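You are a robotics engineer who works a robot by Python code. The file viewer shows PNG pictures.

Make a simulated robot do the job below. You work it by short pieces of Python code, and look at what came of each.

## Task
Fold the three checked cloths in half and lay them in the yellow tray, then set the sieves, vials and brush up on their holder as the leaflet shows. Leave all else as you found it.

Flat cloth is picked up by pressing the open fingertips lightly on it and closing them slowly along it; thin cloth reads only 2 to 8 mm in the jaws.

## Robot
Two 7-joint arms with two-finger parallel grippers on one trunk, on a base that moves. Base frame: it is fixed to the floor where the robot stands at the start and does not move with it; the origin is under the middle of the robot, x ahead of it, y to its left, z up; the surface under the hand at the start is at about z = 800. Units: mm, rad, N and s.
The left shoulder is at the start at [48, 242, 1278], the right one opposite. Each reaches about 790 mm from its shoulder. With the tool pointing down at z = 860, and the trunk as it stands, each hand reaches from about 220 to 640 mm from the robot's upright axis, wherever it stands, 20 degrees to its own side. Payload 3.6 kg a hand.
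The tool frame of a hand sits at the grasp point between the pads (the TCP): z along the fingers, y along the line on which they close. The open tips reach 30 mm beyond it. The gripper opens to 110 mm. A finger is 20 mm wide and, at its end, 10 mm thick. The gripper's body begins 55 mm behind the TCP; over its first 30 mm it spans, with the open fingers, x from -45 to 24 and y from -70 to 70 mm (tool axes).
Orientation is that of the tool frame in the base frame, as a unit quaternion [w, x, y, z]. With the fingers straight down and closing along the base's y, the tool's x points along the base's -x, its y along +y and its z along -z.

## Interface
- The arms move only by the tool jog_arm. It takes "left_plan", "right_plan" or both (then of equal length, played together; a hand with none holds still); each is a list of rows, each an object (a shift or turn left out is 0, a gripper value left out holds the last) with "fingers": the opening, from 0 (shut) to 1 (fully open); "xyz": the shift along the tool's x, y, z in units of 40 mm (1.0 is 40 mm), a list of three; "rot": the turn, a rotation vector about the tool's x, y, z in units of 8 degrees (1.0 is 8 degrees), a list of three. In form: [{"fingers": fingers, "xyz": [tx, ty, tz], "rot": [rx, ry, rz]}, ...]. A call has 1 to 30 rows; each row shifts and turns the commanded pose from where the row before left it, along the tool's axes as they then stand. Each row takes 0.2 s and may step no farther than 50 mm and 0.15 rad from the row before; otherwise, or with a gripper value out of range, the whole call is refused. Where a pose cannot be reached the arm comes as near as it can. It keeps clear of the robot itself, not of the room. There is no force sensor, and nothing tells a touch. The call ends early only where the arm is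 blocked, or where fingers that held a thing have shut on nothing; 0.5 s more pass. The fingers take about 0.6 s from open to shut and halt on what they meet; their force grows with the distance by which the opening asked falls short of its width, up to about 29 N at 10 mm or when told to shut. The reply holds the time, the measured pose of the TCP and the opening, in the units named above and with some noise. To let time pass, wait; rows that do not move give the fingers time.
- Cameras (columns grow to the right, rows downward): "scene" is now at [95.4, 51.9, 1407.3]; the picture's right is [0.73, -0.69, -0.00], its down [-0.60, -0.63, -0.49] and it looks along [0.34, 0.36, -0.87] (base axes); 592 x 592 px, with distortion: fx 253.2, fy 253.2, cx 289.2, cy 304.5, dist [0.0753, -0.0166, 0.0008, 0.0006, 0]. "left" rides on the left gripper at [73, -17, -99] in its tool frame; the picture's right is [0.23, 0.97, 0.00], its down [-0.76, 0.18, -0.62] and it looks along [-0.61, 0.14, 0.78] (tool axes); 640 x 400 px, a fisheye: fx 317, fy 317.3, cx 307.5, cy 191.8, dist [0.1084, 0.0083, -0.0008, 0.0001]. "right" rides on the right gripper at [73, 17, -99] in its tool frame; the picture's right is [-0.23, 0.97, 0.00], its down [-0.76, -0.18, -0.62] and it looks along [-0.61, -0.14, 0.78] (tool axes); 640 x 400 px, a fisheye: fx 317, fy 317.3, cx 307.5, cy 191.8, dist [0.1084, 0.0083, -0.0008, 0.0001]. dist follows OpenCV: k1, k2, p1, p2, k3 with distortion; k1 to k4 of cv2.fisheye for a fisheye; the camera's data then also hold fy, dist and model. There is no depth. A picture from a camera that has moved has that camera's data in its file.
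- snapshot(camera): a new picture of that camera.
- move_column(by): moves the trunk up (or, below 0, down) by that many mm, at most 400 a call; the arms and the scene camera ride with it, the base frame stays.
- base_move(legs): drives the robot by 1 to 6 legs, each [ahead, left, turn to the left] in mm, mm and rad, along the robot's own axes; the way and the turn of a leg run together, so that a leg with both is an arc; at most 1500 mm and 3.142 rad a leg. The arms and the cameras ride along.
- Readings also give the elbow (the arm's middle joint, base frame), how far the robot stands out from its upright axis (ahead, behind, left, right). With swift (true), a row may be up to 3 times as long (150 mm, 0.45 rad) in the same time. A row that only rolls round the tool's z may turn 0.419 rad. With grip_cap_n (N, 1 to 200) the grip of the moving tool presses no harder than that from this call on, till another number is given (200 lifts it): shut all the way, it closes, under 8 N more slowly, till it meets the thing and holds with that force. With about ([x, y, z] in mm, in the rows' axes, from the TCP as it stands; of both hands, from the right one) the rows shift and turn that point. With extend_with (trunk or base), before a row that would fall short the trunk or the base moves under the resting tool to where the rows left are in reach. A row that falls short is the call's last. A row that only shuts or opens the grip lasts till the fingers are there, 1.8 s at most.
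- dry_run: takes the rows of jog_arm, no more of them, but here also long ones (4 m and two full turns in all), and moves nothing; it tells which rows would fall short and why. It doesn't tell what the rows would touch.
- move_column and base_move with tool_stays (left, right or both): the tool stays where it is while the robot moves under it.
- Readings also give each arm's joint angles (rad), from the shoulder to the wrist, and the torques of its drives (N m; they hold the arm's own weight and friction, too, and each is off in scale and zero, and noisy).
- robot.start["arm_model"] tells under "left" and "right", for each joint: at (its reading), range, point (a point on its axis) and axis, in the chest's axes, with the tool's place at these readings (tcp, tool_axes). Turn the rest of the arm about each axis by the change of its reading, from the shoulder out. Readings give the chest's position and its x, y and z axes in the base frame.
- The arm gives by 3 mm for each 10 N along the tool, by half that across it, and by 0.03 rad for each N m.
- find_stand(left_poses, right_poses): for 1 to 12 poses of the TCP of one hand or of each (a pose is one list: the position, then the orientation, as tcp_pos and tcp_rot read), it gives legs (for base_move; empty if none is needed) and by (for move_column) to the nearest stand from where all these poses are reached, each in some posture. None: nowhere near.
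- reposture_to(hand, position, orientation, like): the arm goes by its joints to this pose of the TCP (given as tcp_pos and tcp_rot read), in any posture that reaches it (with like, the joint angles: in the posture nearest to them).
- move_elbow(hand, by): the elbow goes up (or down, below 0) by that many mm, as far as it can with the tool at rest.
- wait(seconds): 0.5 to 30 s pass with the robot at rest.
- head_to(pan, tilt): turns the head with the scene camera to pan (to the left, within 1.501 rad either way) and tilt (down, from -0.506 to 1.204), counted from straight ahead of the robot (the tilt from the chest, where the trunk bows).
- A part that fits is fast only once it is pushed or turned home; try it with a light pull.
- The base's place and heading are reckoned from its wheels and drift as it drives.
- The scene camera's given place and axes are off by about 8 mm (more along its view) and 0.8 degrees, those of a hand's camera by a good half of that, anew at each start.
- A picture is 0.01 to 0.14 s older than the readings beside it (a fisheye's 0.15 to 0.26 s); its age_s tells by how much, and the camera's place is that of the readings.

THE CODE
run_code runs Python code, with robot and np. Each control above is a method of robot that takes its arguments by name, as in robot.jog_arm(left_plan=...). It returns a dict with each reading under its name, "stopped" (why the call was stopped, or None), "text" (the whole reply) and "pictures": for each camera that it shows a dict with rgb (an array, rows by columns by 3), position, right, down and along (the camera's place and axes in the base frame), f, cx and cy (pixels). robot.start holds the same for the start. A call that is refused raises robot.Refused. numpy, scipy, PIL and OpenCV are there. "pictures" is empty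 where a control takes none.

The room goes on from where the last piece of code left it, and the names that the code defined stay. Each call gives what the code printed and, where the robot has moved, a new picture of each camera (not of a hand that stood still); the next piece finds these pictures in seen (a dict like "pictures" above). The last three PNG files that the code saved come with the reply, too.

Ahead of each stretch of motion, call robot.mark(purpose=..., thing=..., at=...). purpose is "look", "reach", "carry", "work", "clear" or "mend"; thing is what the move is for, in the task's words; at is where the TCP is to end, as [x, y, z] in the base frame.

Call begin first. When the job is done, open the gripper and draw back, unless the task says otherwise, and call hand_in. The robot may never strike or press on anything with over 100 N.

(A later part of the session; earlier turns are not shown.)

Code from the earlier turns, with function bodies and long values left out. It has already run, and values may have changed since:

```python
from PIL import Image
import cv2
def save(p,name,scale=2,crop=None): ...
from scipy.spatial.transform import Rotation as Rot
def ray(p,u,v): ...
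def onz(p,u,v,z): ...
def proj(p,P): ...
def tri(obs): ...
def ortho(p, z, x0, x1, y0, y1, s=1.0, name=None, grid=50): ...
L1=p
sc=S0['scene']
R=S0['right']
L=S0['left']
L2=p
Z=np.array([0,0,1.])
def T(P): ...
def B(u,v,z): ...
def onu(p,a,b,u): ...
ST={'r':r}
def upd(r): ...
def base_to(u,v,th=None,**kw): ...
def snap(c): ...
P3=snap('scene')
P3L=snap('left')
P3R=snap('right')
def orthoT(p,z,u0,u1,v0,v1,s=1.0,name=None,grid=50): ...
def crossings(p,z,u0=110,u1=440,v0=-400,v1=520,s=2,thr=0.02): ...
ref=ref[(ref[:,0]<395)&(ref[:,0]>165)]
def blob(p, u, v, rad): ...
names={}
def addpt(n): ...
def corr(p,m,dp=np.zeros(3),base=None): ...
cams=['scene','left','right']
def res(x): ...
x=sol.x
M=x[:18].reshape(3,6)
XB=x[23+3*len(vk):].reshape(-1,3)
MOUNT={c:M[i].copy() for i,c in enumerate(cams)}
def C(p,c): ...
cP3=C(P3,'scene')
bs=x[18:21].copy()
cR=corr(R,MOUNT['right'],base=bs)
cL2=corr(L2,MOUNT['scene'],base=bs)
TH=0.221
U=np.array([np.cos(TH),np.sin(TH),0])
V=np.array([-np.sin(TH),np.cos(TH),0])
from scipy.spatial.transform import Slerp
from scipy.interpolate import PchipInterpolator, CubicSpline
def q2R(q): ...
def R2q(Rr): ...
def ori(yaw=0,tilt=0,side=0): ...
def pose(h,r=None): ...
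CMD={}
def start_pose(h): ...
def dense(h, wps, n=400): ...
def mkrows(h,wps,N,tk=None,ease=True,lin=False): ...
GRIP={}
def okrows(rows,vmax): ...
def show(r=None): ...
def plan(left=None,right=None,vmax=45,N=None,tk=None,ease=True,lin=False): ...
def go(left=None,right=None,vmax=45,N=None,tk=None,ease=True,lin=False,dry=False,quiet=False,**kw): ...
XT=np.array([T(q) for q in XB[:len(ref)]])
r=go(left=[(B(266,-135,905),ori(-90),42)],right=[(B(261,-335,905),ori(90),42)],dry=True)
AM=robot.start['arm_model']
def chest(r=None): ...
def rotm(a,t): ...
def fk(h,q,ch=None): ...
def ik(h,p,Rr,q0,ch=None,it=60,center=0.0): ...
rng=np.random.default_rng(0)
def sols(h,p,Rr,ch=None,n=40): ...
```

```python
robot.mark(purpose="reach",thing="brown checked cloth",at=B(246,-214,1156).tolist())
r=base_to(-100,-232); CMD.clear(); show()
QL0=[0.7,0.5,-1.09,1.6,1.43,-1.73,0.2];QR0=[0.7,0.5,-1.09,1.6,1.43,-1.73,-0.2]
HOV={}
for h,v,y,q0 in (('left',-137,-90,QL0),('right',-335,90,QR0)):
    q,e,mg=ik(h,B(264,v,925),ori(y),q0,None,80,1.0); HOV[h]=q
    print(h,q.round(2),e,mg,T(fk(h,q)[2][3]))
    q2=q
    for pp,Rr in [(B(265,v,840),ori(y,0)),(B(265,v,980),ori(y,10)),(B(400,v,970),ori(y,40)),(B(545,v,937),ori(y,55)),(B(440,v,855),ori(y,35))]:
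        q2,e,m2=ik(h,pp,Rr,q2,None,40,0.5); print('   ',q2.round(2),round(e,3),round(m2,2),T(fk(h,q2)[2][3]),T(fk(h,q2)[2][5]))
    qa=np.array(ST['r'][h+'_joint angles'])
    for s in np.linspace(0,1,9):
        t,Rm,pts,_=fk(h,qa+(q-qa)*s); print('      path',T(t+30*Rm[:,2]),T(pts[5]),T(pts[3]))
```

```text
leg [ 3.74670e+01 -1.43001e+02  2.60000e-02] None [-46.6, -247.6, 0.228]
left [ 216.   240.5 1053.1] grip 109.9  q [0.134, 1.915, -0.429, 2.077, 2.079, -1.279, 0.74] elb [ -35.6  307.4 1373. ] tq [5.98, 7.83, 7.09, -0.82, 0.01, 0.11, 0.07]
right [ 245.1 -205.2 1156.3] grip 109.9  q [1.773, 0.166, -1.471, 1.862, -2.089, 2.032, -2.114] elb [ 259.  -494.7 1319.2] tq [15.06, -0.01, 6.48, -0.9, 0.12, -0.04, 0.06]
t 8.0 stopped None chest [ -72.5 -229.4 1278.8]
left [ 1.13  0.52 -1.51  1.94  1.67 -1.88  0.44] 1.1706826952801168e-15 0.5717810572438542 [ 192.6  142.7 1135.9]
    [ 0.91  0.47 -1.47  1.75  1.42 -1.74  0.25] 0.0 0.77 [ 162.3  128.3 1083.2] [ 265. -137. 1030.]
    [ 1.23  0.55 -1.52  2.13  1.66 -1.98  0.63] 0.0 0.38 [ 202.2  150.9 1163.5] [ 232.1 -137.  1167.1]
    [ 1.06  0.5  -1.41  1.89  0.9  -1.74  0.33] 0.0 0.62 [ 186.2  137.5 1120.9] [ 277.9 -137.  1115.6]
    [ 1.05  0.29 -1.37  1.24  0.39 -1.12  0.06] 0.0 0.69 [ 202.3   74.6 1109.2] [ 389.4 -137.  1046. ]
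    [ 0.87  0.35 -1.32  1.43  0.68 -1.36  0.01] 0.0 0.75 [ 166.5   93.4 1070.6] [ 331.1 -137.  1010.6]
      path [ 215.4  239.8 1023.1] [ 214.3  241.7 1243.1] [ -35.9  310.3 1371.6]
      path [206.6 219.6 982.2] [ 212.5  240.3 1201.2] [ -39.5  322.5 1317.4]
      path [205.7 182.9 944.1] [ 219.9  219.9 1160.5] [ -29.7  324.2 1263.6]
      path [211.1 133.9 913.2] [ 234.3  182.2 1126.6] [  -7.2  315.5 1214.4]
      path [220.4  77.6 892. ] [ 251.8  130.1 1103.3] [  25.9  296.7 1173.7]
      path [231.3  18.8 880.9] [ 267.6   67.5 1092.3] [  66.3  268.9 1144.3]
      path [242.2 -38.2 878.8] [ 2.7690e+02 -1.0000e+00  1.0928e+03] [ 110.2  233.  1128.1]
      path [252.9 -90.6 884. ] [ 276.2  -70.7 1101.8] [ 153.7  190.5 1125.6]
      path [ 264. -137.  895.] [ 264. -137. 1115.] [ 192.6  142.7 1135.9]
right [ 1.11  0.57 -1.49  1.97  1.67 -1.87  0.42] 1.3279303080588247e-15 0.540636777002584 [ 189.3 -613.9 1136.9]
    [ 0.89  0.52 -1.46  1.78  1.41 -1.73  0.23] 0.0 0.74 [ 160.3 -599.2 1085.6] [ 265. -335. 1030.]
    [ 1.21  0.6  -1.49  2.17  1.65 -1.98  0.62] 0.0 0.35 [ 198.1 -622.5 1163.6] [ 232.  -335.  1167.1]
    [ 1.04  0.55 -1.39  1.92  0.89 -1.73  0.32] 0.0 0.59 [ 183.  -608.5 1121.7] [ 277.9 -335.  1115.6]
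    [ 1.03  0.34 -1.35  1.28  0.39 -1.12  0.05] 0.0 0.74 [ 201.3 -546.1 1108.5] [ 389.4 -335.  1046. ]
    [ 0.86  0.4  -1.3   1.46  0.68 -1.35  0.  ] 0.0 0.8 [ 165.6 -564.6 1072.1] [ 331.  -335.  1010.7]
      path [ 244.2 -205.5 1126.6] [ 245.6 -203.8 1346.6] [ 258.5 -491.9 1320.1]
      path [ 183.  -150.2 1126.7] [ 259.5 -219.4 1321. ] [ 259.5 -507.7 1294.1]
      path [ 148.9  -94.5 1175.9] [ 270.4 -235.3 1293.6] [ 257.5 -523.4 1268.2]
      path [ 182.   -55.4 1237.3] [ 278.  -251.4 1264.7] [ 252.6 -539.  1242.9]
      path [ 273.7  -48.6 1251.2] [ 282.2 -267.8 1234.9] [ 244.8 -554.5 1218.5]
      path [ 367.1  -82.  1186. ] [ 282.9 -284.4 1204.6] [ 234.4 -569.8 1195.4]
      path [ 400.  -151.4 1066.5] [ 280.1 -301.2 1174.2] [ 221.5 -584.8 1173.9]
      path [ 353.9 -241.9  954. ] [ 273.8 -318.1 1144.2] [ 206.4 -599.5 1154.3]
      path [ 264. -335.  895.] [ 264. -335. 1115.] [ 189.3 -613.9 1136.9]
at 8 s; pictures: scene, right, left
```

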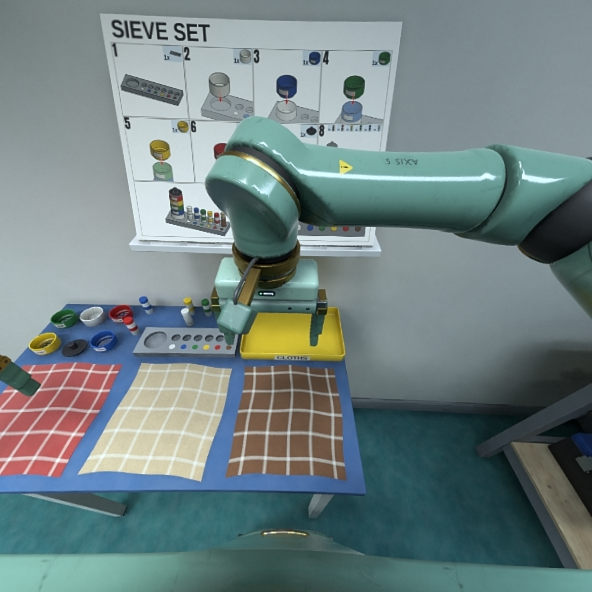

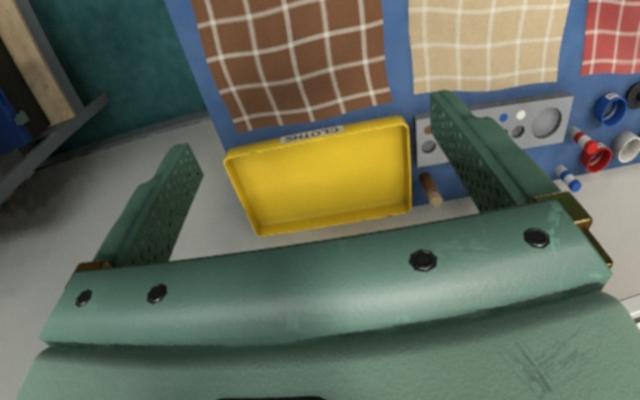

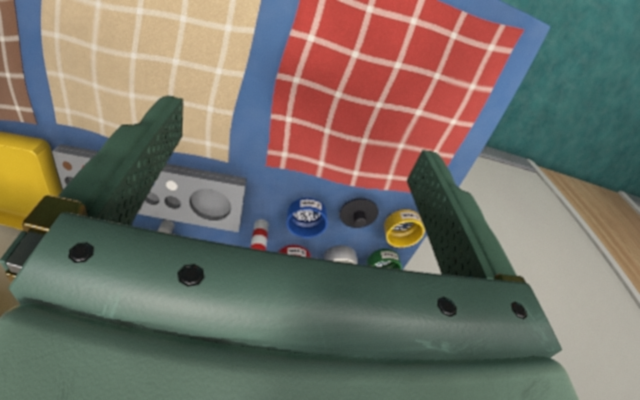

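```python
def longrows(h,wps):
    pp,Rp=start_pose(h); rows=[]
    for w in wps:
        p,Rr=np.array(w[0],float),w[1]
        rows.append({'xyz':(Rp.inv().apply(p-pp)/40).tolist(),'rot':((Rp.inv()*Rr).as_rotvec()/np.radians(8)).tolist()}); pp,Rp=p,Rr
    return rows
def dry(**hw):
    r=robot.dry_run(**{h+'_plan':longrows(h,w) for h,w in hw.items()}); print(r['text'])
def seq(v,y): return [(B(264,v,925),ori(y)),(B(265,v,840),ori(y,0)),(B(265,v,980),ori(y,10)),(B(400,v,970),ori(y,40)),(B(545,v,937),ori(y,55)),(B(440,v,855),ori(y,35)),(B(330,v,950),ori(y,10)),(B(264,v,925),ori(y))]
dry(right=seq(-335,-90))
dry(right=seq(-335,90))
dry(left=seq(-137,-90))
dry(left=[(B(260,150,950),ori(-30))]+seq(-137,-90))
dry(left=[(B(290,100,980),ori(-30))]+seq(-137,-90))
dry(left=[(B(216,240,930),ori(-30))]+seq(-137,-90))
def follow(h,wps,q=None,c=0.5):
    q=np.array(ST['r'][h+'_joint angles']) if q is None else q; pp,Rp=start_pose(h)
    for p,Rr,*_ in wps:
        sl=Slerp([0,1],Rot.concatenate([Rp,Rr])); mm=9;ee=0
        for s in np.linspace(.1,1,10):
            q,e,m=ik(h,pp+(p-pp)*s,sl(s),q,None,14,c); mm=min(mm,m);ee=max(ee,e)
        pp,Rp=p,Rr; pts=fk(h,q)[2]
        print('   ',q.round(2),round(ee,3),round(mm,2),T(pts[3]),T(pts[5]))
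    return q
follow('right',seq(-335,-90))
follow('left',seq(-137,-90))
```

```text
right hand would fall short: row 5 (row 5: joint 3, 5 at its end (1 is at the shoulder); short by 27.0 mm and 0.07 rad; another posture of the arm reaches the last pose; with extend_with the robot looks for a place from which the rows are in reach)
right hand would fall short: row 1, 2, 5, 7, 8 (row 1: joint 3, 7 at its end (1 is at the shoulder); short by 40.0 mm and 0.227 rad; another posture of the arm reaches the last pose; with extend_with the robot looks for a place from which the rows are in reach)
left hand would fall short: row 1, 2, 3, 4, 5, 6, 7, 8 (row 1: the arm would meet the other arm; short by 49.0 mm and 0.192 rad; the last pose is in reach with the trunk moved by 50.0 mm; with extend_with the robot looks for a place from which the rows are in reach)
left hand would fall short: row 2, 3, 4, 5, 6, 7, 8, 9 (row 2: the arm would meet the other arm; short by 41.0 mm and 0.157 rad; the last pose is in reach with the trunk moved by 50.0 mm; with extend_with the robot looks for a place from which the rows are in reach)
left hand would fall short: row 2, 3, 4, 5, 6, 7, 8, 9 (row 2: the arm would meet the other arm; short by 44.0 mm and 0.192 rad; the last pose is in reach with the trunk moved by 50.0 mm; with extend_with the robot looks for a place from which the rows are in reach)
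left hand would fall short: row 2, 3, 4, 5, 6, 7, 8, 9 (row 2: the arm would meet the other arm; short by 43.0 mm and 0.122 rad; the last pose is in reach with the trunk moved by 50.0 mm; with extend_with the robot looks for a place from which the rows are in reach)
    [ 1.41  0.54 -1.85  1.97 -2.37  1.53 -0.5 ] 0.0 0.49 [ 221.5 -606.9 1205. ] [ 264. -335. 1115.]
    [ 1.31  0.46 -1.99  1.77 -2.39  1.3  -0.44] 0.0 0.47 [ 220.8 -583.9 1171.1] [ 265. -335. 1030.]
    [ 1.66  0.53 -1.99  2.17 -2.41  1.48 -0.26] 0.0 0.35 [ 231.9 -605.2 1271.2] [ 232.  -335.  1167.1]
    [ 1.76  0.37 -2.27  1.92 -2.84  1.28  0.1 ] 0.044 0.02 [ 248.3 -561.5 1293.5] [ 277.8 -334.9 1115.6]
    [ 1.66  0.1  -2.51  1.28 -2.84  0.88  0.44] 0.112 0.02 [ 261.3 -482.2 1260. ] [ 388.9 -334.6 1046.1]
    [ 1.42  0.31 -2.16  1.46 -2.83  1.03 -0.04] 0.096 0.02 [ 242.6 -540.6 1194.3] [ 331.  -335.  1010.6]
    [ 1.62  0.49 -2.    1.89 -2.32  1.35 -0.42] 0.0 0.09 [ 237.4 -591.4 1257.7] [ 297.  -335.  1137.1]
    [ 1.49  0.52 -1.95  1.97 -2.3   1.44 -0.44] 0.0 0.54 [ 228.9 -600.8 1224.4] [ 264. -335. 1115.]
    [-1.13  2.55  0.84  2.03  1.67 -1.02  0.39] 0.553 0.02 [ 203.7  171.4 1354.2] [ 296.9  -51.6 1195. ]
    [-1.13  2.55  0.71  1.96  1.41 -0.85  0.49] 0.851 0.02 [ 203.2  173.6 1351.2] [ 311.1  -21.2 1166.4]
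    [-1.13  2.55  0.93  2.18  1.57 -1.21  0.62] 0.801 0.02 [ 203.9  169.9 1356.6] [ 257.6  -77.  1215.4]
    [-1.13  2.55  0.83  2.    0.97 -1.3   0.92] 0.636 0.02 [ 203.7  171.4 1354.2] [ 304.3  -48.9 1195.6]
    [-1.13  2.55  0.75  1.62  0.61 -1.16  1.05] 1.104 0.02 [ 203.4  172.9 1352.1] [ 394.9   20.3 1197.7]
    [-1.13  2.55  0.69  1.77  0.78 -1.05  0.98] 1.094 0.02 [ 203.2  173.9 1350.9] [ 357.1    6.1 1172.2]
    [-1.13  2.55  0.88  1.94  1.59 -1.07  0.38] 1.012 0.02 [ 203.8  170.7 1355.3] [ 322.6  -49.6 1209.9]
    [-1.13  2.55  0.84  2.03  1.67 -1.02  0.39] 0.553 0.02 [ 203.7  171.4 1354.2] [ 296.9  -51.6 1195. ]
at 8 s; pictures: scene
```

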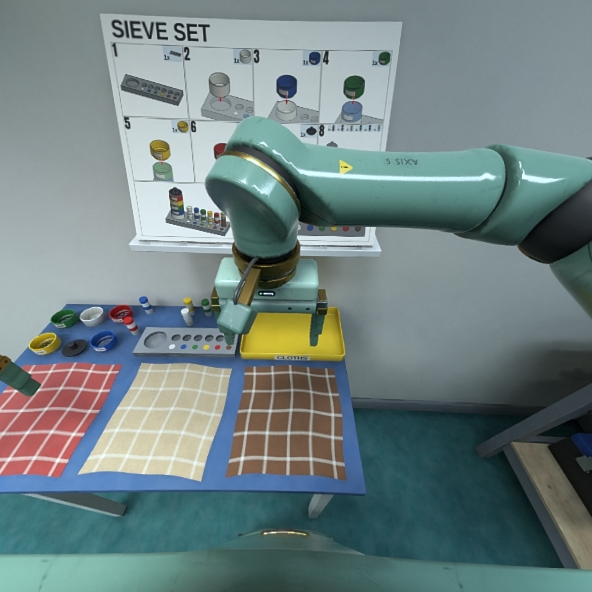

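```python
def gcloud(h,w=110):
    s=-1 if h=='left' else 1
    pts=[[x,y*(w/2+10),30] for x in(-10,10) for y in(-1,1)]+[[x,y,z] for x in(-48,26) for y in(-72,72) for z in(-55,-110)]+[[73+a,17*s+b,-99+c] for a in(-20,25) for b in(-22,22) for c in(-30,15)]
    return np.array(pts,float)
def ledge_dist(P,rad=0):
    P=np.atleast_2d(P); t=np.stack([P@U,P@V,P[:,2]],1)
    du=np.maximum(408+np.clip(t[:,2]-1180,0,260)*.55-t[:,0],0); dv=np.maximum(np.maximum(t[:,1]-58,-392-t[:,1]),0); dz=np.maximum(np.maximum(1155-t[:,2],t[:,2]-1445),0)
    return np.sqrt(du**2+dv**2+dz**2).min()-rad
def jpath(h,qa,qb,w=110):
    dl=1e9;zm=1e9;vm=-1e9;um=1e9;dev=0; a=fk(h,qa)[0];b=fk(h,qb)[0]
    for s in np.linspace(0,1,31):
        t,Rm,pts,_=fk(h,qa+(qb-qa)*s); G=t+gcloud(h,w)@Rm.T
        dl=min(dl,ledge_dist(G),ledge_dist(pts[5],80),ledge_dist(pts[3],70)); zm=min(zm,G[:,2].min()); vm=max(vm,(G@V).max()); um=min(um,(G@U).min())
        k=np.clip((t-a)@(b-a)/((b-a)@(b-a)),0,1); dev=max(dev,np.linalg.norm(t-a-k*(b-a)))
    return np.round([dl,zm,vm,um,dev])
qa=np.array(ST['r']['right_joint angles'])
for u,v,z in [(264,-335,925),(264,-335,900),(230,-345,910),(200,-360,920),(200,-400,920),(170,-400,930)]:
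    for q0 in (QR0,[0.3,0.2,-0.5,1.9,1.4,-2.0,0.2]):
        q,e,mg=ik('right',B(u,v,z),ori(90),q0,None,60,0 if q0 is not QR0 else 1)
        print(u,v,z,q.round(2),round(mg,2),jpath('right',qa,q))
qa=np.array(ST['r']['left_joint angles'])
print(jpath('left',qa,HOV['left']))
```

```text
264 -335 925 [ 1.09  0.57 -1.47  1.97  1.67 -1.9   0.43] 0.54 [  0. 895. -26. 101. 163.]
264 -335 925 [ 0.57  0.36 -0.84  1.97  1.72 -2.61  0.52] 0.26 [  0. 895.  -8.  98. 221.]
264 -335 900 [ 1.    0.55 -1.44  1.92  1.59 -1.88  0.37] 0.59 [  0. 870. -24. 105. 162.]
264 -335 900 [ 0.49  0.33 -0.81  1.92  1.56 -2.52  0.38] 0.34 [  0. 870.  -6. 103. 218.]
230 -345 910 [ 1.    0.62 -1.48  2.07  1.59 -1.91  0.48] 0.44 [  7. 880. -32.  93. 153.]
230 -345 910 [ 0.46  0.4  -0.84  2.07  1.65 -2.58  0.52] 0.28 [  0. 880. -13.  92. 207.]
200 -360 920 [ 1.    0.69 -1.5   2.21  1.59 -1.93  0.56] 0.3 [ 28. 890. -40.  84. 149.]
200 -360 920 [ 0.42  0.49 -0.86  2.21  1.72 -2.62  0.63] 0.24 [  0. 890. -21.  83. 199.]
200 -400 920 [ 0.92  0.82 -1.41  2.26  1.57 -1.91  0.44] 0.26 [ 18. 890. -53.  93. 136.]
200 -400 920 [ 0.35  0.58 -0.75  2.26  1.7  -2.56  0.49] 0.26 [  0. 890. -31.  89. 193.]
170 -400 930 [ 0.92  0.85 -1.46  2.37  1.56 -1.95  0.55] 0.14 [ 39. 899. -57.  81. 139.]
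170 -400 930 [ 0.32  0.63 -0.79  2.37  1.75 -2.61  0.62] 0.14 [  4. 900. -35.  79. 189.]
[ 62. 862. 313. 109.  77.]
at 8 s; pictures: none, as the robot has not moved
```

```python
qa0=np.array(ST['r']['right_joint angles'])
import io,contextlib
for sp,y in [((215,-240,1090),0),((215,-260,1050),0),((200,-260,1050),0),((215,-290,1000),0),((215,-290,1000),-30),((200,-290,1000),-40),((200,-260,1050),-40)]:
    with contextlib.redirect_stdout(io.StringIO()): qa=follow('right',[(B(*sp),ori(y))],c=0.2)
    for u,v,z in [(264,-335,915),(230,-340,915)]:
        q,e,mg=ik('right',B(u,v,z),ori(90),[1.2,.6,-1.6,2,1.67,-1.8,.43],None,60,0)
        print(sp,y,qa.round(2),(u,v,z),q.round(2),jpath('right',qa,q,42))
```

```text
(215, -240, 1090) 0 [ 1.74  0.27 -1.65  2.09 -2.07  1.78 -1.88] (264, -335, 915) [ 1.17  0.57 -1.59  1.95  1.63 -1.77  0.4 ] [ 14. 885. -57.  89. 184.]
(215, -240, 1090) 0 [ 1.74  0.27 -1.65  2.09 -2.07  1.78 -1.88] (230, -340, 915) [ 1.15  0.61 -1.63  2.08  1.6  -1.78  0.5 ] [ 41. 885. -63.  79. 176.]
(215, -260, 1050) 0 [ 1.67  0.33 -1.72  2.13 -2.16  1.73 -1.86] (264, -335, 915) [ 1.17  0.57 -1.59  1.95  1.63 -1.77  0.4 ] [ 22. 885. -68.  88. 199.]
(215, -260, 1050) 0 [ 1.67  0.33 -1.72  2.13 -2.16  1.73 -1.86] (230, -340, 915) [ 1.15  0.61 -1.63  2.08  1.6  -1.78  0.5 ] [ 47. 885. -74.  76. 192.]
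(200, -260, 1050) 0 [ 1.67  0.33 -1.72  2.18 -2.17  1.73 -1.81] (264, -335, 915) [ 1.17  0.57 -1.59  1.95  1.63 -1.77  0.4 ] [ 29. 885. -67.  71. 202.]
(200, -260, 1050) 0 [ 1.67  0.33 -1.72  2.18 -2.17  1.73 -1.81] (230, -340, 915) [ 1.15  0.61 -1.63  2.08  1.6  -1.78  0.5 ] [ 53. 885. -73.  60. 194.]
(215, -290, 1000) 0 [ 1.58  0.42 -1.82  2.16 -2.27  1.65 -1.86] (264, -335, 915) [ 1.17  0.57 -1.59  1.95  1.63 -1.77  0.4 ] [ 34. 885. -84.  90. 218.]
(215, -290, 1000) 0 [ 1.58  0.42 -1.82  2.16 -2.27  1.65 -1.86] (230, -340, 915) [ 1.15  0.61 -1.63  2.08  1.6  -1.78  0.5 ] [ 58. 885. -90.  78. 212.]
(215, -290, 1000) -30 [ 1.53  0.43 -1.77  2.16 -2.32  1.71 -1.38] (264, -335, 915) [ 1.17  0.57 -1.59  1.95  1.63 -1.77  0.4 ] [ 38. 885. -85.  87. 219.]
(215, -290, 1000) -30 [ 1.53  0.43 -1.77  2.16 -2.32  1.71 -1.38] (230, -340, 915) [ 1.15  0.61 -1.63  2.08  1.6  -1.78  0.5 ] [ 62. 885. -91.  77. 214.]
(200, -290, 1000) -40 [ 1.51  0.43 -1.76  2.21 -2.36  1.74 -1.16] (264, -335, 915) [ 1.17  0.57 -1.59  1.95  1.63 -1.77  0.4 ] [ 47. 885. -85.  70. 222.]
(200, -290, 1000) -40 [ 1.51  0.43 -1.76  2.21 -2.36  1.74 -1.16] (230, -340, 915) [ 1.15  0.61 -1.63  2.08  1.6  -1.78  0.5 ] [ 72. 885. -90.  60. 216.]
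(200, -260, 1050) -40 [ 1.6   0.33 -1.66  2.18 -2.24  1.82 -1.16] (264, -335, 915) [ 1.17  0.57 -1.59  1.95  1.63 -1.77  0.4 ] [ 37. 885. -69.  68. 203.]
(200, -260, 1050) -40 [ 1.6   0.33 -1.66  2.18 -2.24  1.82 -1.16] (230, -340, 915) [ 1.15  0.61 -1.63  2.08  1.6  -1.78  0.5 ] [ 62. 885. -76.  58. 195.]
at 8 s; pictures: none, as the robot has not moved
```

```python
def repo(h,p,Rr,like):
    r=upd(robot.reposture_to(hand=h,position=[float(a) for a in p],orientation=R2q(Rr),like=[float(a) for a in like]))
    CMD[h]=(np.array(p,float),Rr); show(r); return r
robot.mark(purpose="reach",thing="brown checked cloth",at=B(230,-340,915).tolist())
r=go(right=[(B(200,-255,1060),ori(-40),42)])
qa=np.array(r['right_joint angles'])
q,e,mg=ik('right',B(230,-340,915),ori(90),[1.2,.6,-1.6,2,1.67,-1.8,.43],None,60,0)
jp=jpath('right',qa,q,42); print(jp)
if jp[0]>45 and jp[4]<199:
    repo('right',B(230,-340,915),ori(90),q)
    robot.mark(purpose="reach",thing="brown checked cloth",at=B(260,-135,925).tolist())
    repo('left',B(260,-135,925),ori(-90),HOV['left'])
```

```text
6 rows
left [ 217.   238.5 1053.8] grip 109.9  q [0.134, 1.915, -0.428, 2.077, 2.079, -1.279, 0.74] elb [ -35.2  308.2 1373. ] tq [5.12, 8.03, 6.78, -0.83, -0.02, -0.03, 0.12]
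right [ 200.4 -257.  1060. ] grip 42.0 err [ 0.4 -2.   0. ] [ 0.004  0.    -0.001] q [1.478, 0.319, -1.515, 2.173, -2.388, 2.039, -1.276] elb [ 251.5 -542.2 1228. ] tq [13.87, -1.72, 6.26, 1.34, 0.19, -0.12, 0.0]
t 9.8 stopped None chest [ -71.7 -231.6 1279. ]
[ 61. 885. -74.  51. 195.]
left [ 217.   238.3 1054.1] grip 109.9  q [0.138, 1.918, -0.429, 2.077, 2.08, -1.278, 0.738] elb [ -35.5  307.5 1373. ] tq [5.19, 7.59, 6.99, -0.69, -0.05, -0.06, 0.13]
right [ 230.7 -340.1  914.5] grip 42.0 err [ 0.7 -0.1 -0.5] [ 0.001 -0.002 -0.003] q [1.145, 0.6, -1.621, 2.079, 1.6, -1.794, 0.511] elb [ 189.8 -624.7 1143.9] tq [13.33, -0.9, 5.59, 2.94, 0.2, -0.1, 0.02]
t 14.7 stopped None chest [ -71.5 -232.  1278.1]
left [ 260.6 -134.4  924.5] grip 109.9 err [ 0.6  0.6 -0.5] [-0.001  0.002 -0.003] q [1.101, 0.534, -1.494, 1.965, 1.667, -1.892, 0.442] elb [ 188.4  145.3 1132.8] tq [10.88, -2.19, 6.89, 4.46, -0.1, -0.08, 0.13]
right [ 230.7 -339.8  914.5] grip 42.0 err [ 0.7  0.2 -0.5] [ 0.001 -0.002 -0.003] q [1.143, 0.599, -1.621, 2.075, 1.599, -1.792, 0.51] elb [ 188.8 -623.6 1144. ] tq [12.58, 0.12, 5.74, 3.41, 0.15, -0.12, 0.03]
t 17.5 stopped None chest [ -71.7 -231.9 1279.3]
at 17 s; pictures: scene, right, left
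```

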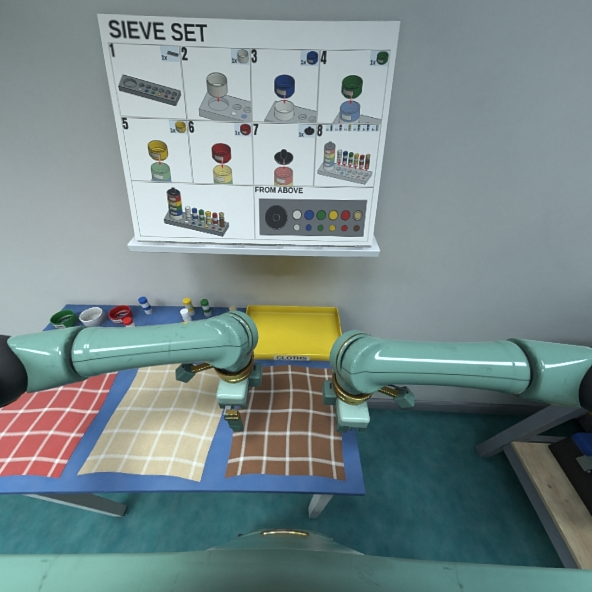

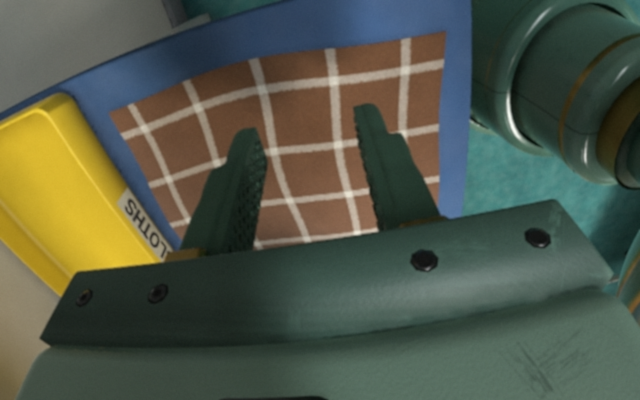

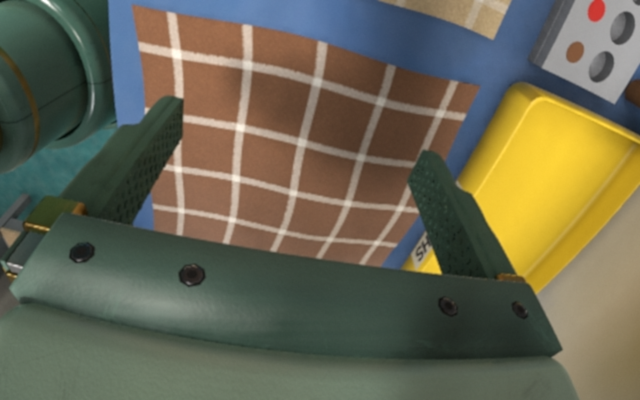

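```python
P4=snap('scene');P4L=snap('left');P4R=snap('right')
acc=np.mean([snap('scene')['rgb'].astype(float) for _ in range(4)],0).astype(np.uint8)
save(acc,'a.png',4.2,(95,10,405,260))
cP4L=C(P4L,'left');cP4R=C(P4R,'right');cP4=C(P4,'scene')
# scale check of the crossings gives the height of each camera over the cloth
brown=XB[:len(ref)][XT[:,1]<-100]
def fitplane(p,refpts,zs=np.arange(795,822,1.0)):
    cr=crossings(p,809,u0=120,u1=420,v0=-390,v1=-80,thr=0.04)
    px=[proj(p,B(q[0],q[1],809))[0] for q in cr]; Rt=np.array([T(q) for q in refpts])[:,:2]
    idx=[np.linalg.norm(Rt-q[:2],axis=1).argmin() for q in cr]; ok=[k for k in range(len(cr)) if np.linalg.norm(Rt[idx[k]]-cr[k,:2])<12]
    best=[]
    for z in zs:
        A=np.array([T(onz(p,*px[k],z))[:2] for k in ok]); Bm=Rt[[idx[k] for k in ok]]
        a=(A-A.mean(0))@[1,1j]; b=(Bm-Bm.mean(0))@[1,1j]; ang=np.angle((a*b.conj()).sum())
        best.append((np.sqrt(np.mean(np.abs(a-b*np.exp(1j*ang))**2)).round(2),z,(A.mean(0)-Bm.mean(0)).round(1),round(ang,4),len(ok)))
    return min(best,key=lambda t:t[0])
print(fitplane(cP4L,brown),fitplane(cP4R,brown),fitplane(cP4,brown))
a=orthoT(cP4L,809,110,430,-390,-70,2);b=orthoT(cP4R,809,110,430,-390,-70,2)
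Image.fromarray(np.hstack([a,b])).save('b.png')
```

```text
(np.float64(1.33), np.float64(808.0), array([2.9, 0.4]), np.float64(0.0057), 19) (np.float64(0.71), np.float64(809.0), array([-1.6, -5.7]), np.float64(-0.0003), 14) (np.float64(0.27), np.float64(810.0), array([ 1.4, -1.5]), np.float64(0.0021), 23)
at 17 s; pictures: a.png, b.png
```

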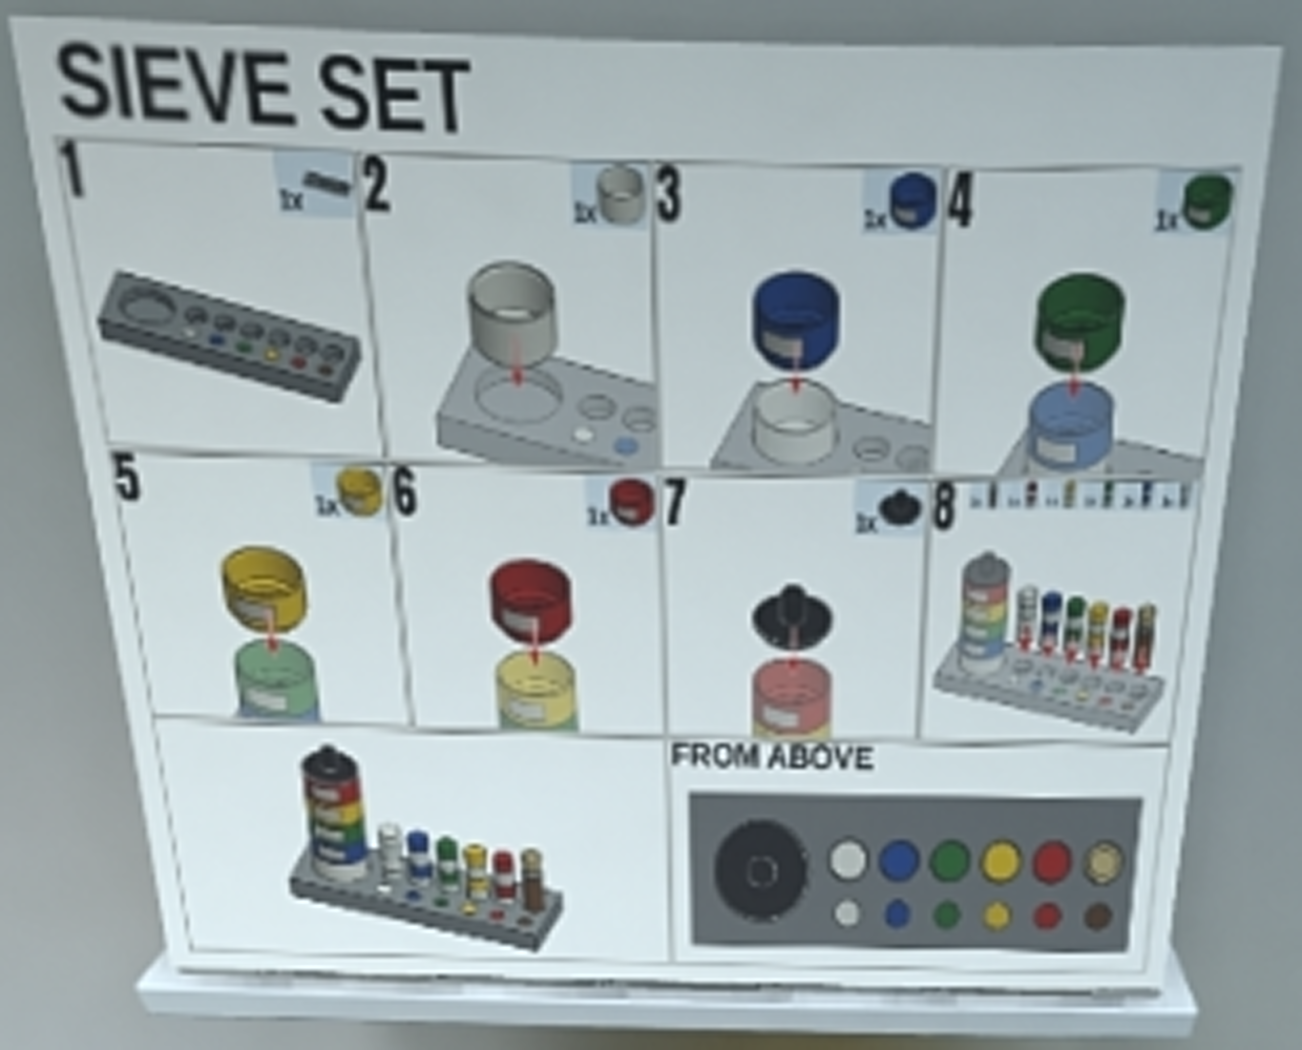

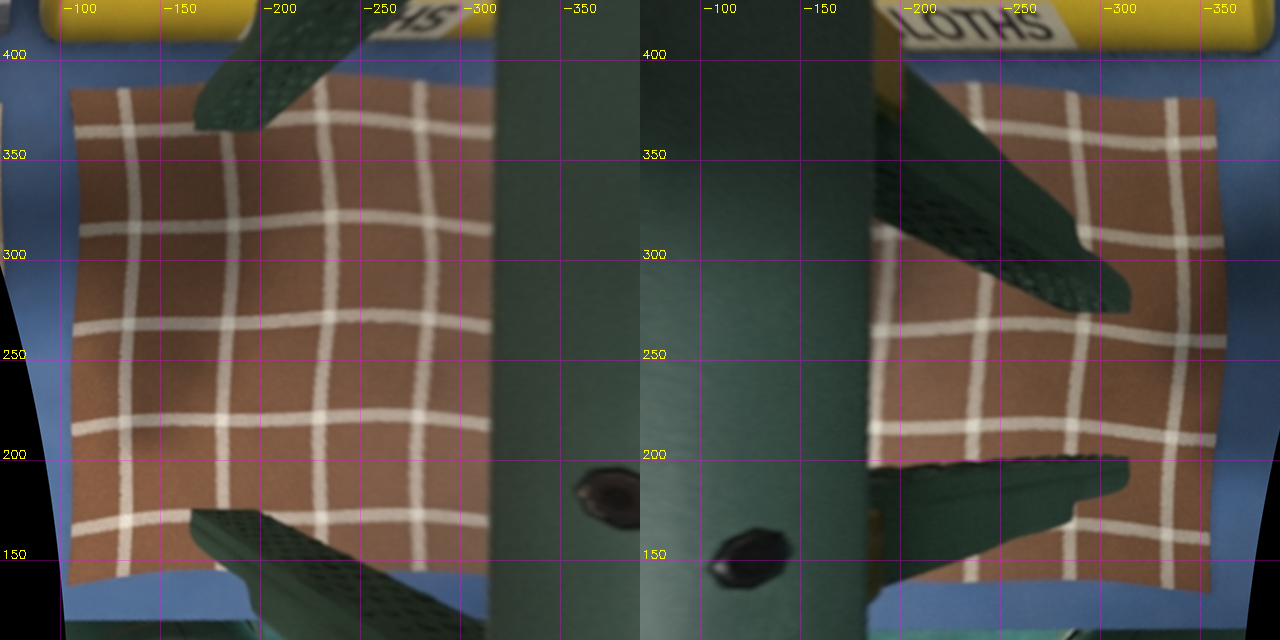

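```python
robot.mark(purpose="reach",thing="brown checked cloth",at=B(264,-137,838).tolist())
r=go(left=[(B(264,-137,858),ori(-90),42),(B(264,-137,838),ori(-90),42)],right=[(B(259,-335,858),ori(90),42),(B(259,-335,838),ori(90),42)],N=8,tk=[.55,1])
P5L=snap('left');P5R=snap('right')
def tooltips(h,p,w,name=None):
    t,Rr=pose(h); q=C(p,h); im=cv2.resize(p['rgb'],None,fx=2,fy=2,interpolation=cv2.INTER_CUBIC)
    for x in(-10,10):
        for y in(-w/2,w/2,-w/2-10,w/2+10):
            a=proj(q,t+Rr.apply([x,y,30]))[0]; cv2.circle(im,(int(a[0]*2+.5),int(a[1]*2+.5)),3,(255,0,255),-1)
    if name: Image.fromarray(im).save(name)
    return im
tooltips('left',P5L,42,'a.png');tooltips('right',P5R,42,'b.png')
```

```text
8 rows
left [ 264.3 -137.   837.3] grip 41.5 err [ 0.3  0.  -0.7] [ 0.003 -0.003 -0.001] q [0.934, 0.476, -1.513, 1.749, 1.412, -1.707, 0.25] elb [ 166.3  128.7 1089.1] tq [10.41, -1.72, 6.49, 4.58, -0.06, -0.13, 0.19]
right [ 259.4 -334.8  837.5] grip 42.0 err [ 0.4  0.2 -0.5] [ 0.001 -0.002 -0.003] q [1.004, 0.518, -1.614, 1.789, 1.415, -1.621, 0.278] elb [ 177.4 -601.6 1106. ] tq [12.69, -1.04, 5.44, 3.42, 0.07, -0.04, 0.02]
t 19.5 stopped None chest [ -71.6 -232.1 1279.3]
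at 19 s; pictures: scene, right, left, a.png, b.png
```

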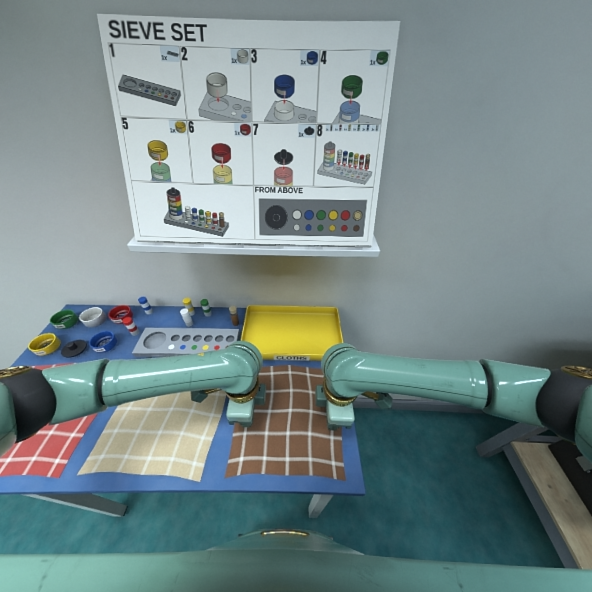

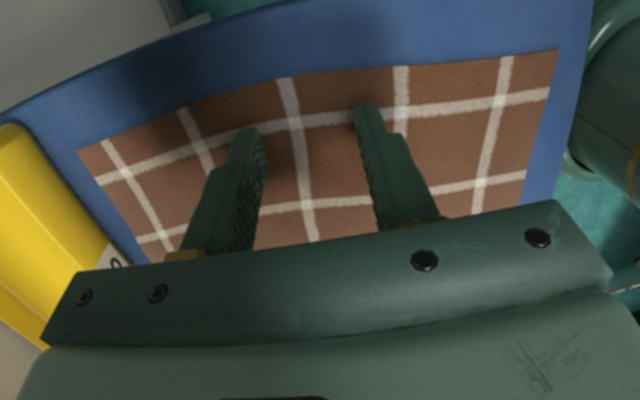

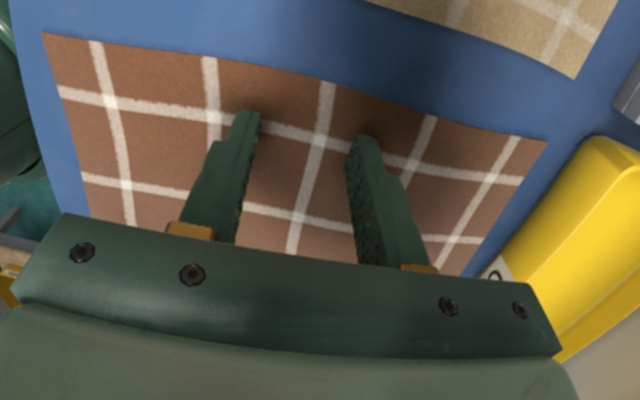

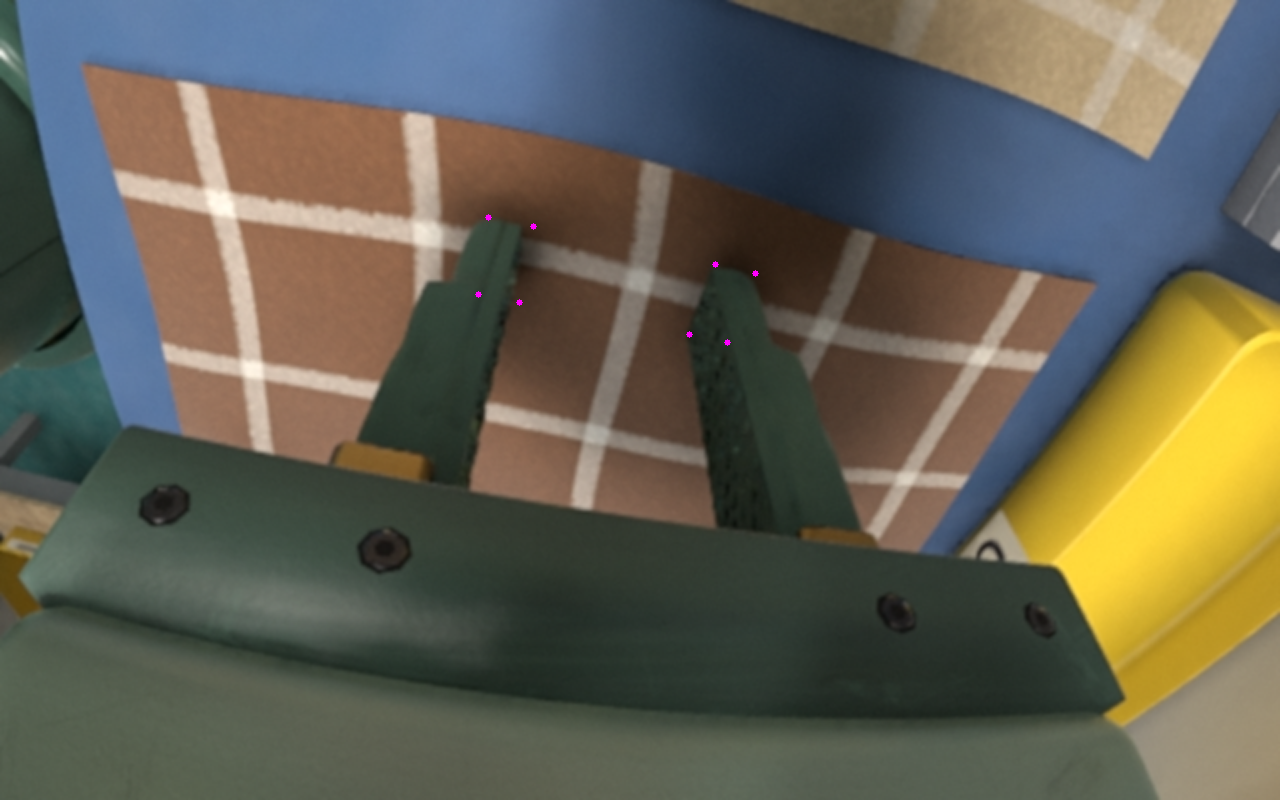

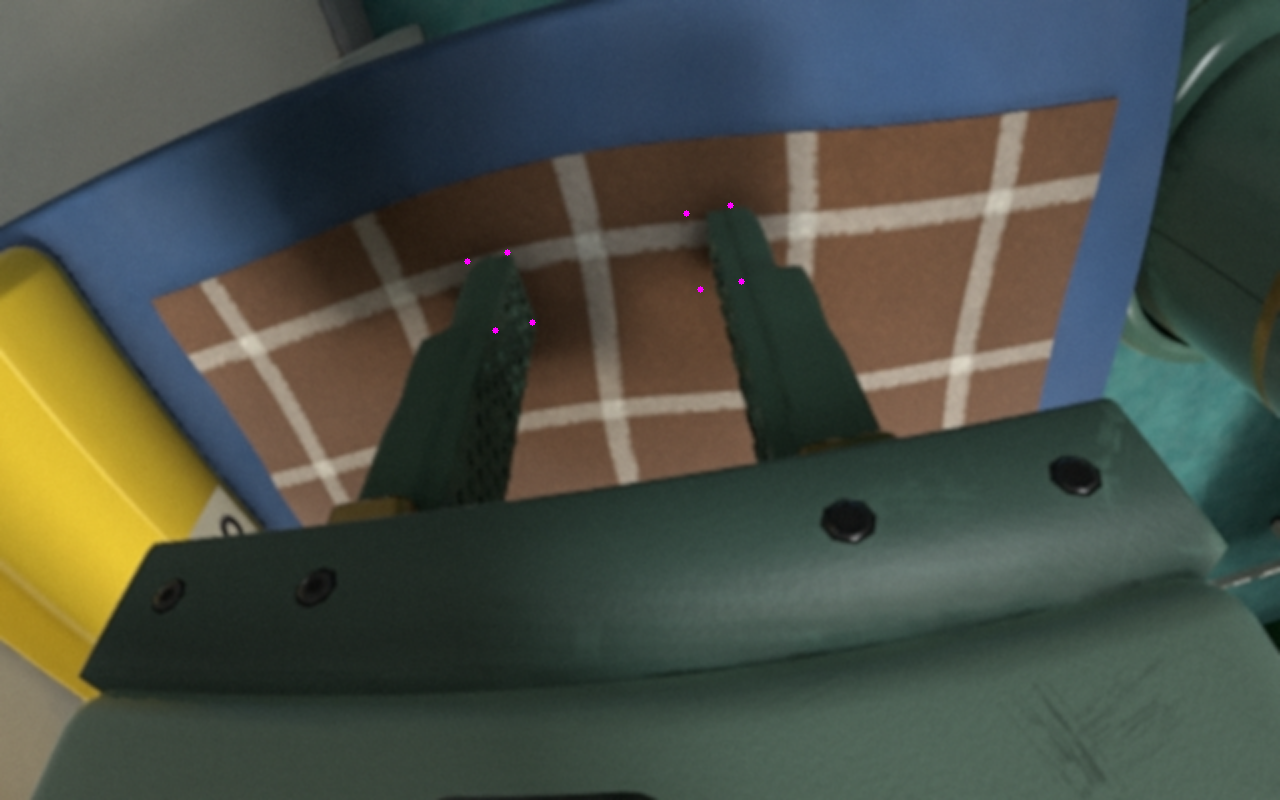

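```python
def pairtri(pa,pb,z=807,box=(120,420,-390,-80)):
    ca=crossings(pa,z,*box,thr=0.04);cb=crossings(pb,z,*box,thr=0.04); out=[]
    for q in cb:
        d=np.linalg.norm(ca[:,:2]-q[:2],axis=1); i=d.argmin()
        if d[i]<12:
            X,e=tri([(pa,*proj(pa,B(ca[i,0],ca[i,1],z))[0]),(pb,*proj(pb,B(q[0],q[1],z))[0])]); out.append(list(T(X))+[e[0]])
    return np.array(out)
print(pairtri(cP4L,C(P5L,'left')));print(pairtri(cP4R,C(P5R,'right')))
print(fitplane(C(P5L,'left'),brown),fitplane(C(P5R,'right'),brown))
```

```text
[[ 3.647e+02 -1.338e+02  8.091e+02  2.000e-01]
 [ 3.159e+02 -1.366e+02  8.105e+02  5.000e-01]
 [ 2.694e+02 -1.847e+02  8.077e+02  7.000e-01]
 [ 2.682e+02 -1.335e+02  8.105e+02  4.000e-01]
 [ 2.194e+02 -1.338e+02  8.063e+02  8.000e-01]
 [ 1.778e+02 -1.784e+02  8.129e+02  1.600e+00]
 [ 1.682e+02 -1.352e+02  8.043e+02  7.000e-01]]
[[ 3.664e+02 -2.850e+02  8.035e+02  6.000e-01]
 [ 3.633e+02 -3.346e+02  8.026e+02  6.000e-01]
 [ 3.140e+02 -3.374e+02  7.994e+02  7.000e-01]
 [ 2.691e+02 -2.856e+02  7.990e+02  3.000e-01]
 [ 2.630e+02 -3.372e+02  7.970e+02  4.000e-01]
 [ 2.113e+02 -3.328e+02  8.001e+02  1.000e-01]
 [ 1.653e+02 -2.802e+02  8.005e+02  8.000e-01]
 [ 1.609e+02 -3.306e+02  8.011e+02  0.000e+00]]
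(np.float64(4.73), np.float64(810.0), array([1.6, 2.3]), np.float64(0.0016), 9) (np.float64(0.38), np.float64(806.0), array([-0.2, -5.3]), np.float64(-0.0013), 8)
at 19 s; pictures: none, as the robot has not moved
```

```python
def force(h,r,r0):
    q=r[h+'_joint angles']; t,Rm,pts,axs=fk(h,q,chest(r)); J=np.cross(axs,t-pts)/1000
    d=np.array(r[h+'_joint torques'])-np.array(r0[h+'_joint torques'])
    return T(-np.linalg.lstsq(J,d,rcond=None)[0])
r0=ST['r']
r=go(left=[(B(264.5,-137,835),ori(-90))],right=[(B(260,-335,835),ori(90))],N=2)
print(force('left',r,r0),force('right',r,r0))
```

```text
2 rows
left [ 264.6 -136.9  835. ] grip 41.5 err [0.1 0.1 0. ] [ 0.003 -0.003 -0.001] q [0.93, 0.473, -1.513, 1.74, 1.407, -1.702, 0.243] elb [ 165.1  127.8 1088. ] tq [10.25, -1.36, 6.32, 4.73, -0.02, -0.09, 0.17]
right [ 259.7 -334.6  834.8] grip 42.0 err [-0.3  0.4 -0.2] [ 0.001 -0.002 -0.003] q [1.0, 0.517, -1.614, 1.78, 1.41, -1.614, 0.271] elb [ 176.8 -600.5 1104.1] tq [12.79, -1.06, 5.59, 3.51, 0.12, -0.04, 0.02]
t 20.1 stopped None chest [ -71.8 -232.2 1279.3]
[ 0.9 -0.9 -0.8] [ 0.1  0.1 -0.6]
at 20 s; pictures: scene
```

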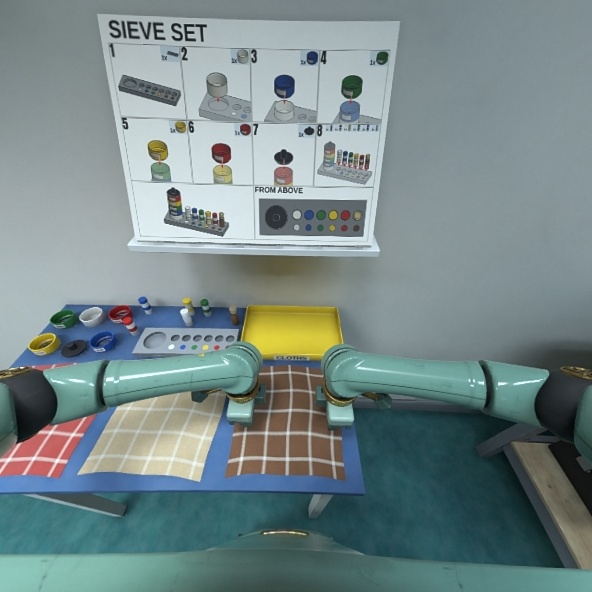

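```python
r=go(left=[(B(264.5,-137,831),ori(-90))],right=[(B(260,-335,831),ori(90))],N=2)
print(force('left',r,r0),force('right',r,r0))
P6L=snap('left');P6R=snap('right')
Image.fromarray(np.vstack([P6L['rgb'],P6R['rgb']])).save('a.png')
```

```text
2 rows
left [ 264.7 -137.   834.7] grip 41.5 err [0.2 0.  3.7] [ 0.003 -0.003 -0.001] q [0.93, 0.473, -1.513, 1.737, 1.407, -1.7, 0.239] elb [ 165.1  127.8 1088. ] tq [6.71, -2.11, 4.26, 2.46, 0.04, 0.37, 0.11]
right [ 260.3 -334.7  831.4] grip 42.0 err [0.3 0.3 0.4] [ 0.001 -0.002 -0.003] q [0.993, 0.513, -1.614, 1.768, 1.403, -1.606, 0.262] elb [ 176.8 -600.5 1103.1] tq [12.09, -0.73, 5.01, 3.38, 0.05, -0.02, 0.02]
t 20.7 stopped None chest [ -72.5 -232.  1279.5]
[-2.1  3.8 14.3] [0.7 0.5 0.8]
at 21 s; pictures: scene, right, a.png
```

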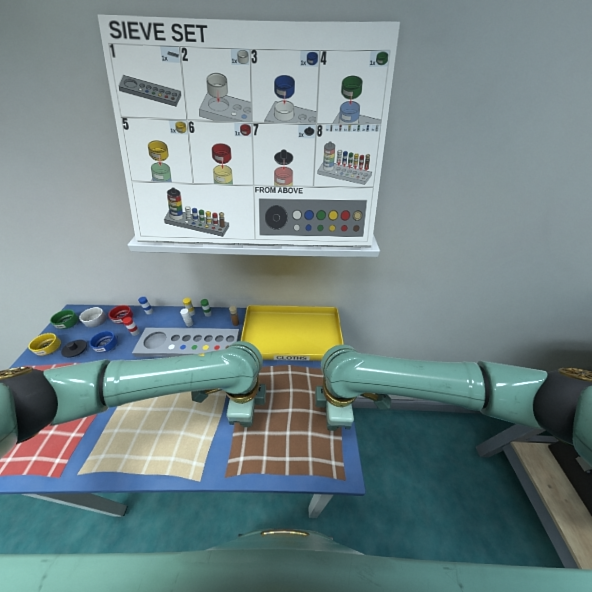

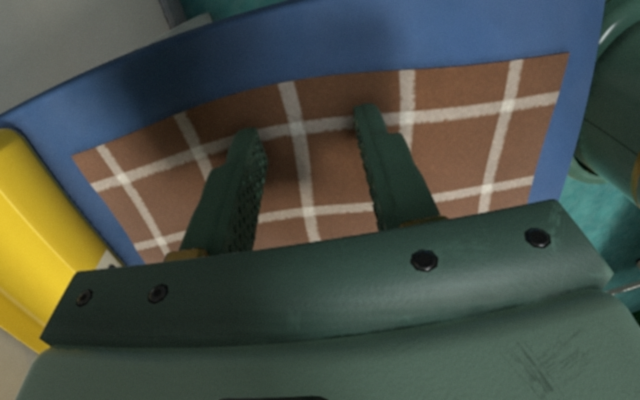

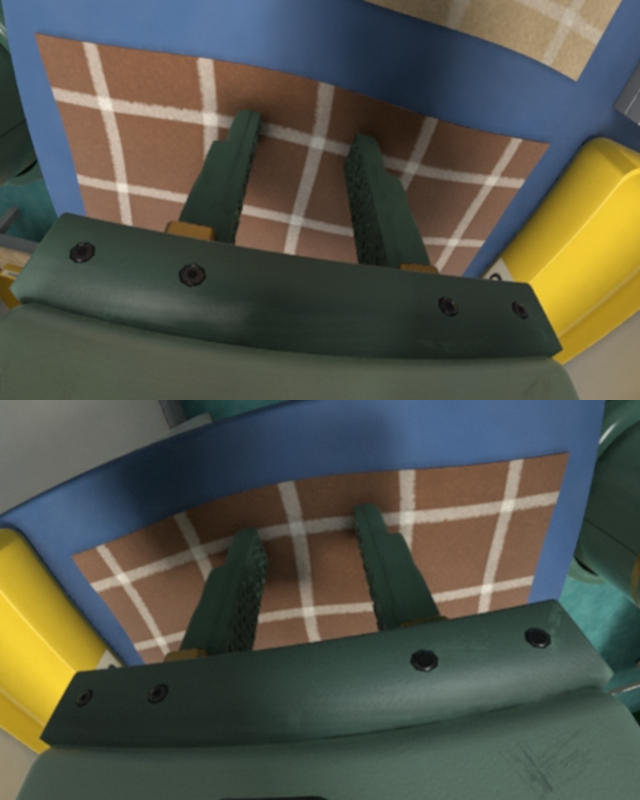

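```python
robot.mark(purpose="work",thing="brown checked cloth",at=B(264.5,-137,833).tolist())
r=go(left=[(B(264.5,-137,833.2),ori(-90))],right=[(B(260,-335,829.6),ori(90))],N=1)
print(force('left',r,r0),force('right',r,r0))
def fingers(hands,ws,**kw):
    rows=[{'fingers':w/110} for w in ws]
    r=upd(robot.jog_arm(**{h+'_plan':rows for h in hands},**kw))
    for h in hands: GRIP[h]=ws[-1]
    show(r); return r
eL=pose('left')[0][2]-CMD['left'][0][2]; eR=pose('right')[0][2]-CMD['right'][0][2]
if eL>0.6 and eR>0.6:
    r=fingers(['left','right'],[36,30,24,18,12,6,0])
```

```text
1 rows
left [ 264.6 -136.9  834.8] grip 41.5 err [0.1 0.1 1.6] [ 0.001 -0.002 -0.001] q [0.93, 0.473, -1.513, 1.738, 1.407, -1.7, 0.241] elb [ 165.8  126.8 1088.1] tq [8.31, -1.51, 4.88, 4.55, 0.1, 0.11, 0.15]
right [ 260.4 -334.7  831. ] grip 42.0 err [0.4 0.3 1.4] [ 0.001 -0.002 -0.003] q [0.993, 0.513, -1.614, 1.766, 1.403, -1.606, 0.26] elb [ 175.7 -600.1 1103. ] tq [11.32, -0.87, 4.25, 2.62, 0.02, -0.01, 0.02]
t 21.1 stopped None chest [ -72.5 -232.  1279.4]
[ 2.3 -0.1  3.4] [-0.4 -0.5  5.2]
left [ 264.8 -137.4  834.9] grip 6.0 err [ 0.3 -0.4  1.7] [-0.001  0.002 -0.003] q [0.93, 0.473, -1.511, 1.737, 1.412, -1.696, 0.234] elb [ 166.1  127.8 1088. ] tq [9.67, -1.89, 6.01, 3.88, -0.15, -0.05, 0.07]
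right [ 259.8 -333.9  831.5] grip 6.2 err [-0.2  1.1  1.9] [-0.    -0.003 -0.003] q [0.995, 0.511, -1.614, 1.77, 1.401, -1.609, 0.265] elb [ 176.8 -599.3 1103. ] tq [12.29, -0.61, 4.84, 2.89, 0.05, -0.18, 0.02]
t 24.5 stopped stopped in row 6 (right hand): the held thing left the tool; the commanded pose is now the measured one chest [ -72.2 -232.1 1279.2]
at 24 s; pictures: scene, right, left
```

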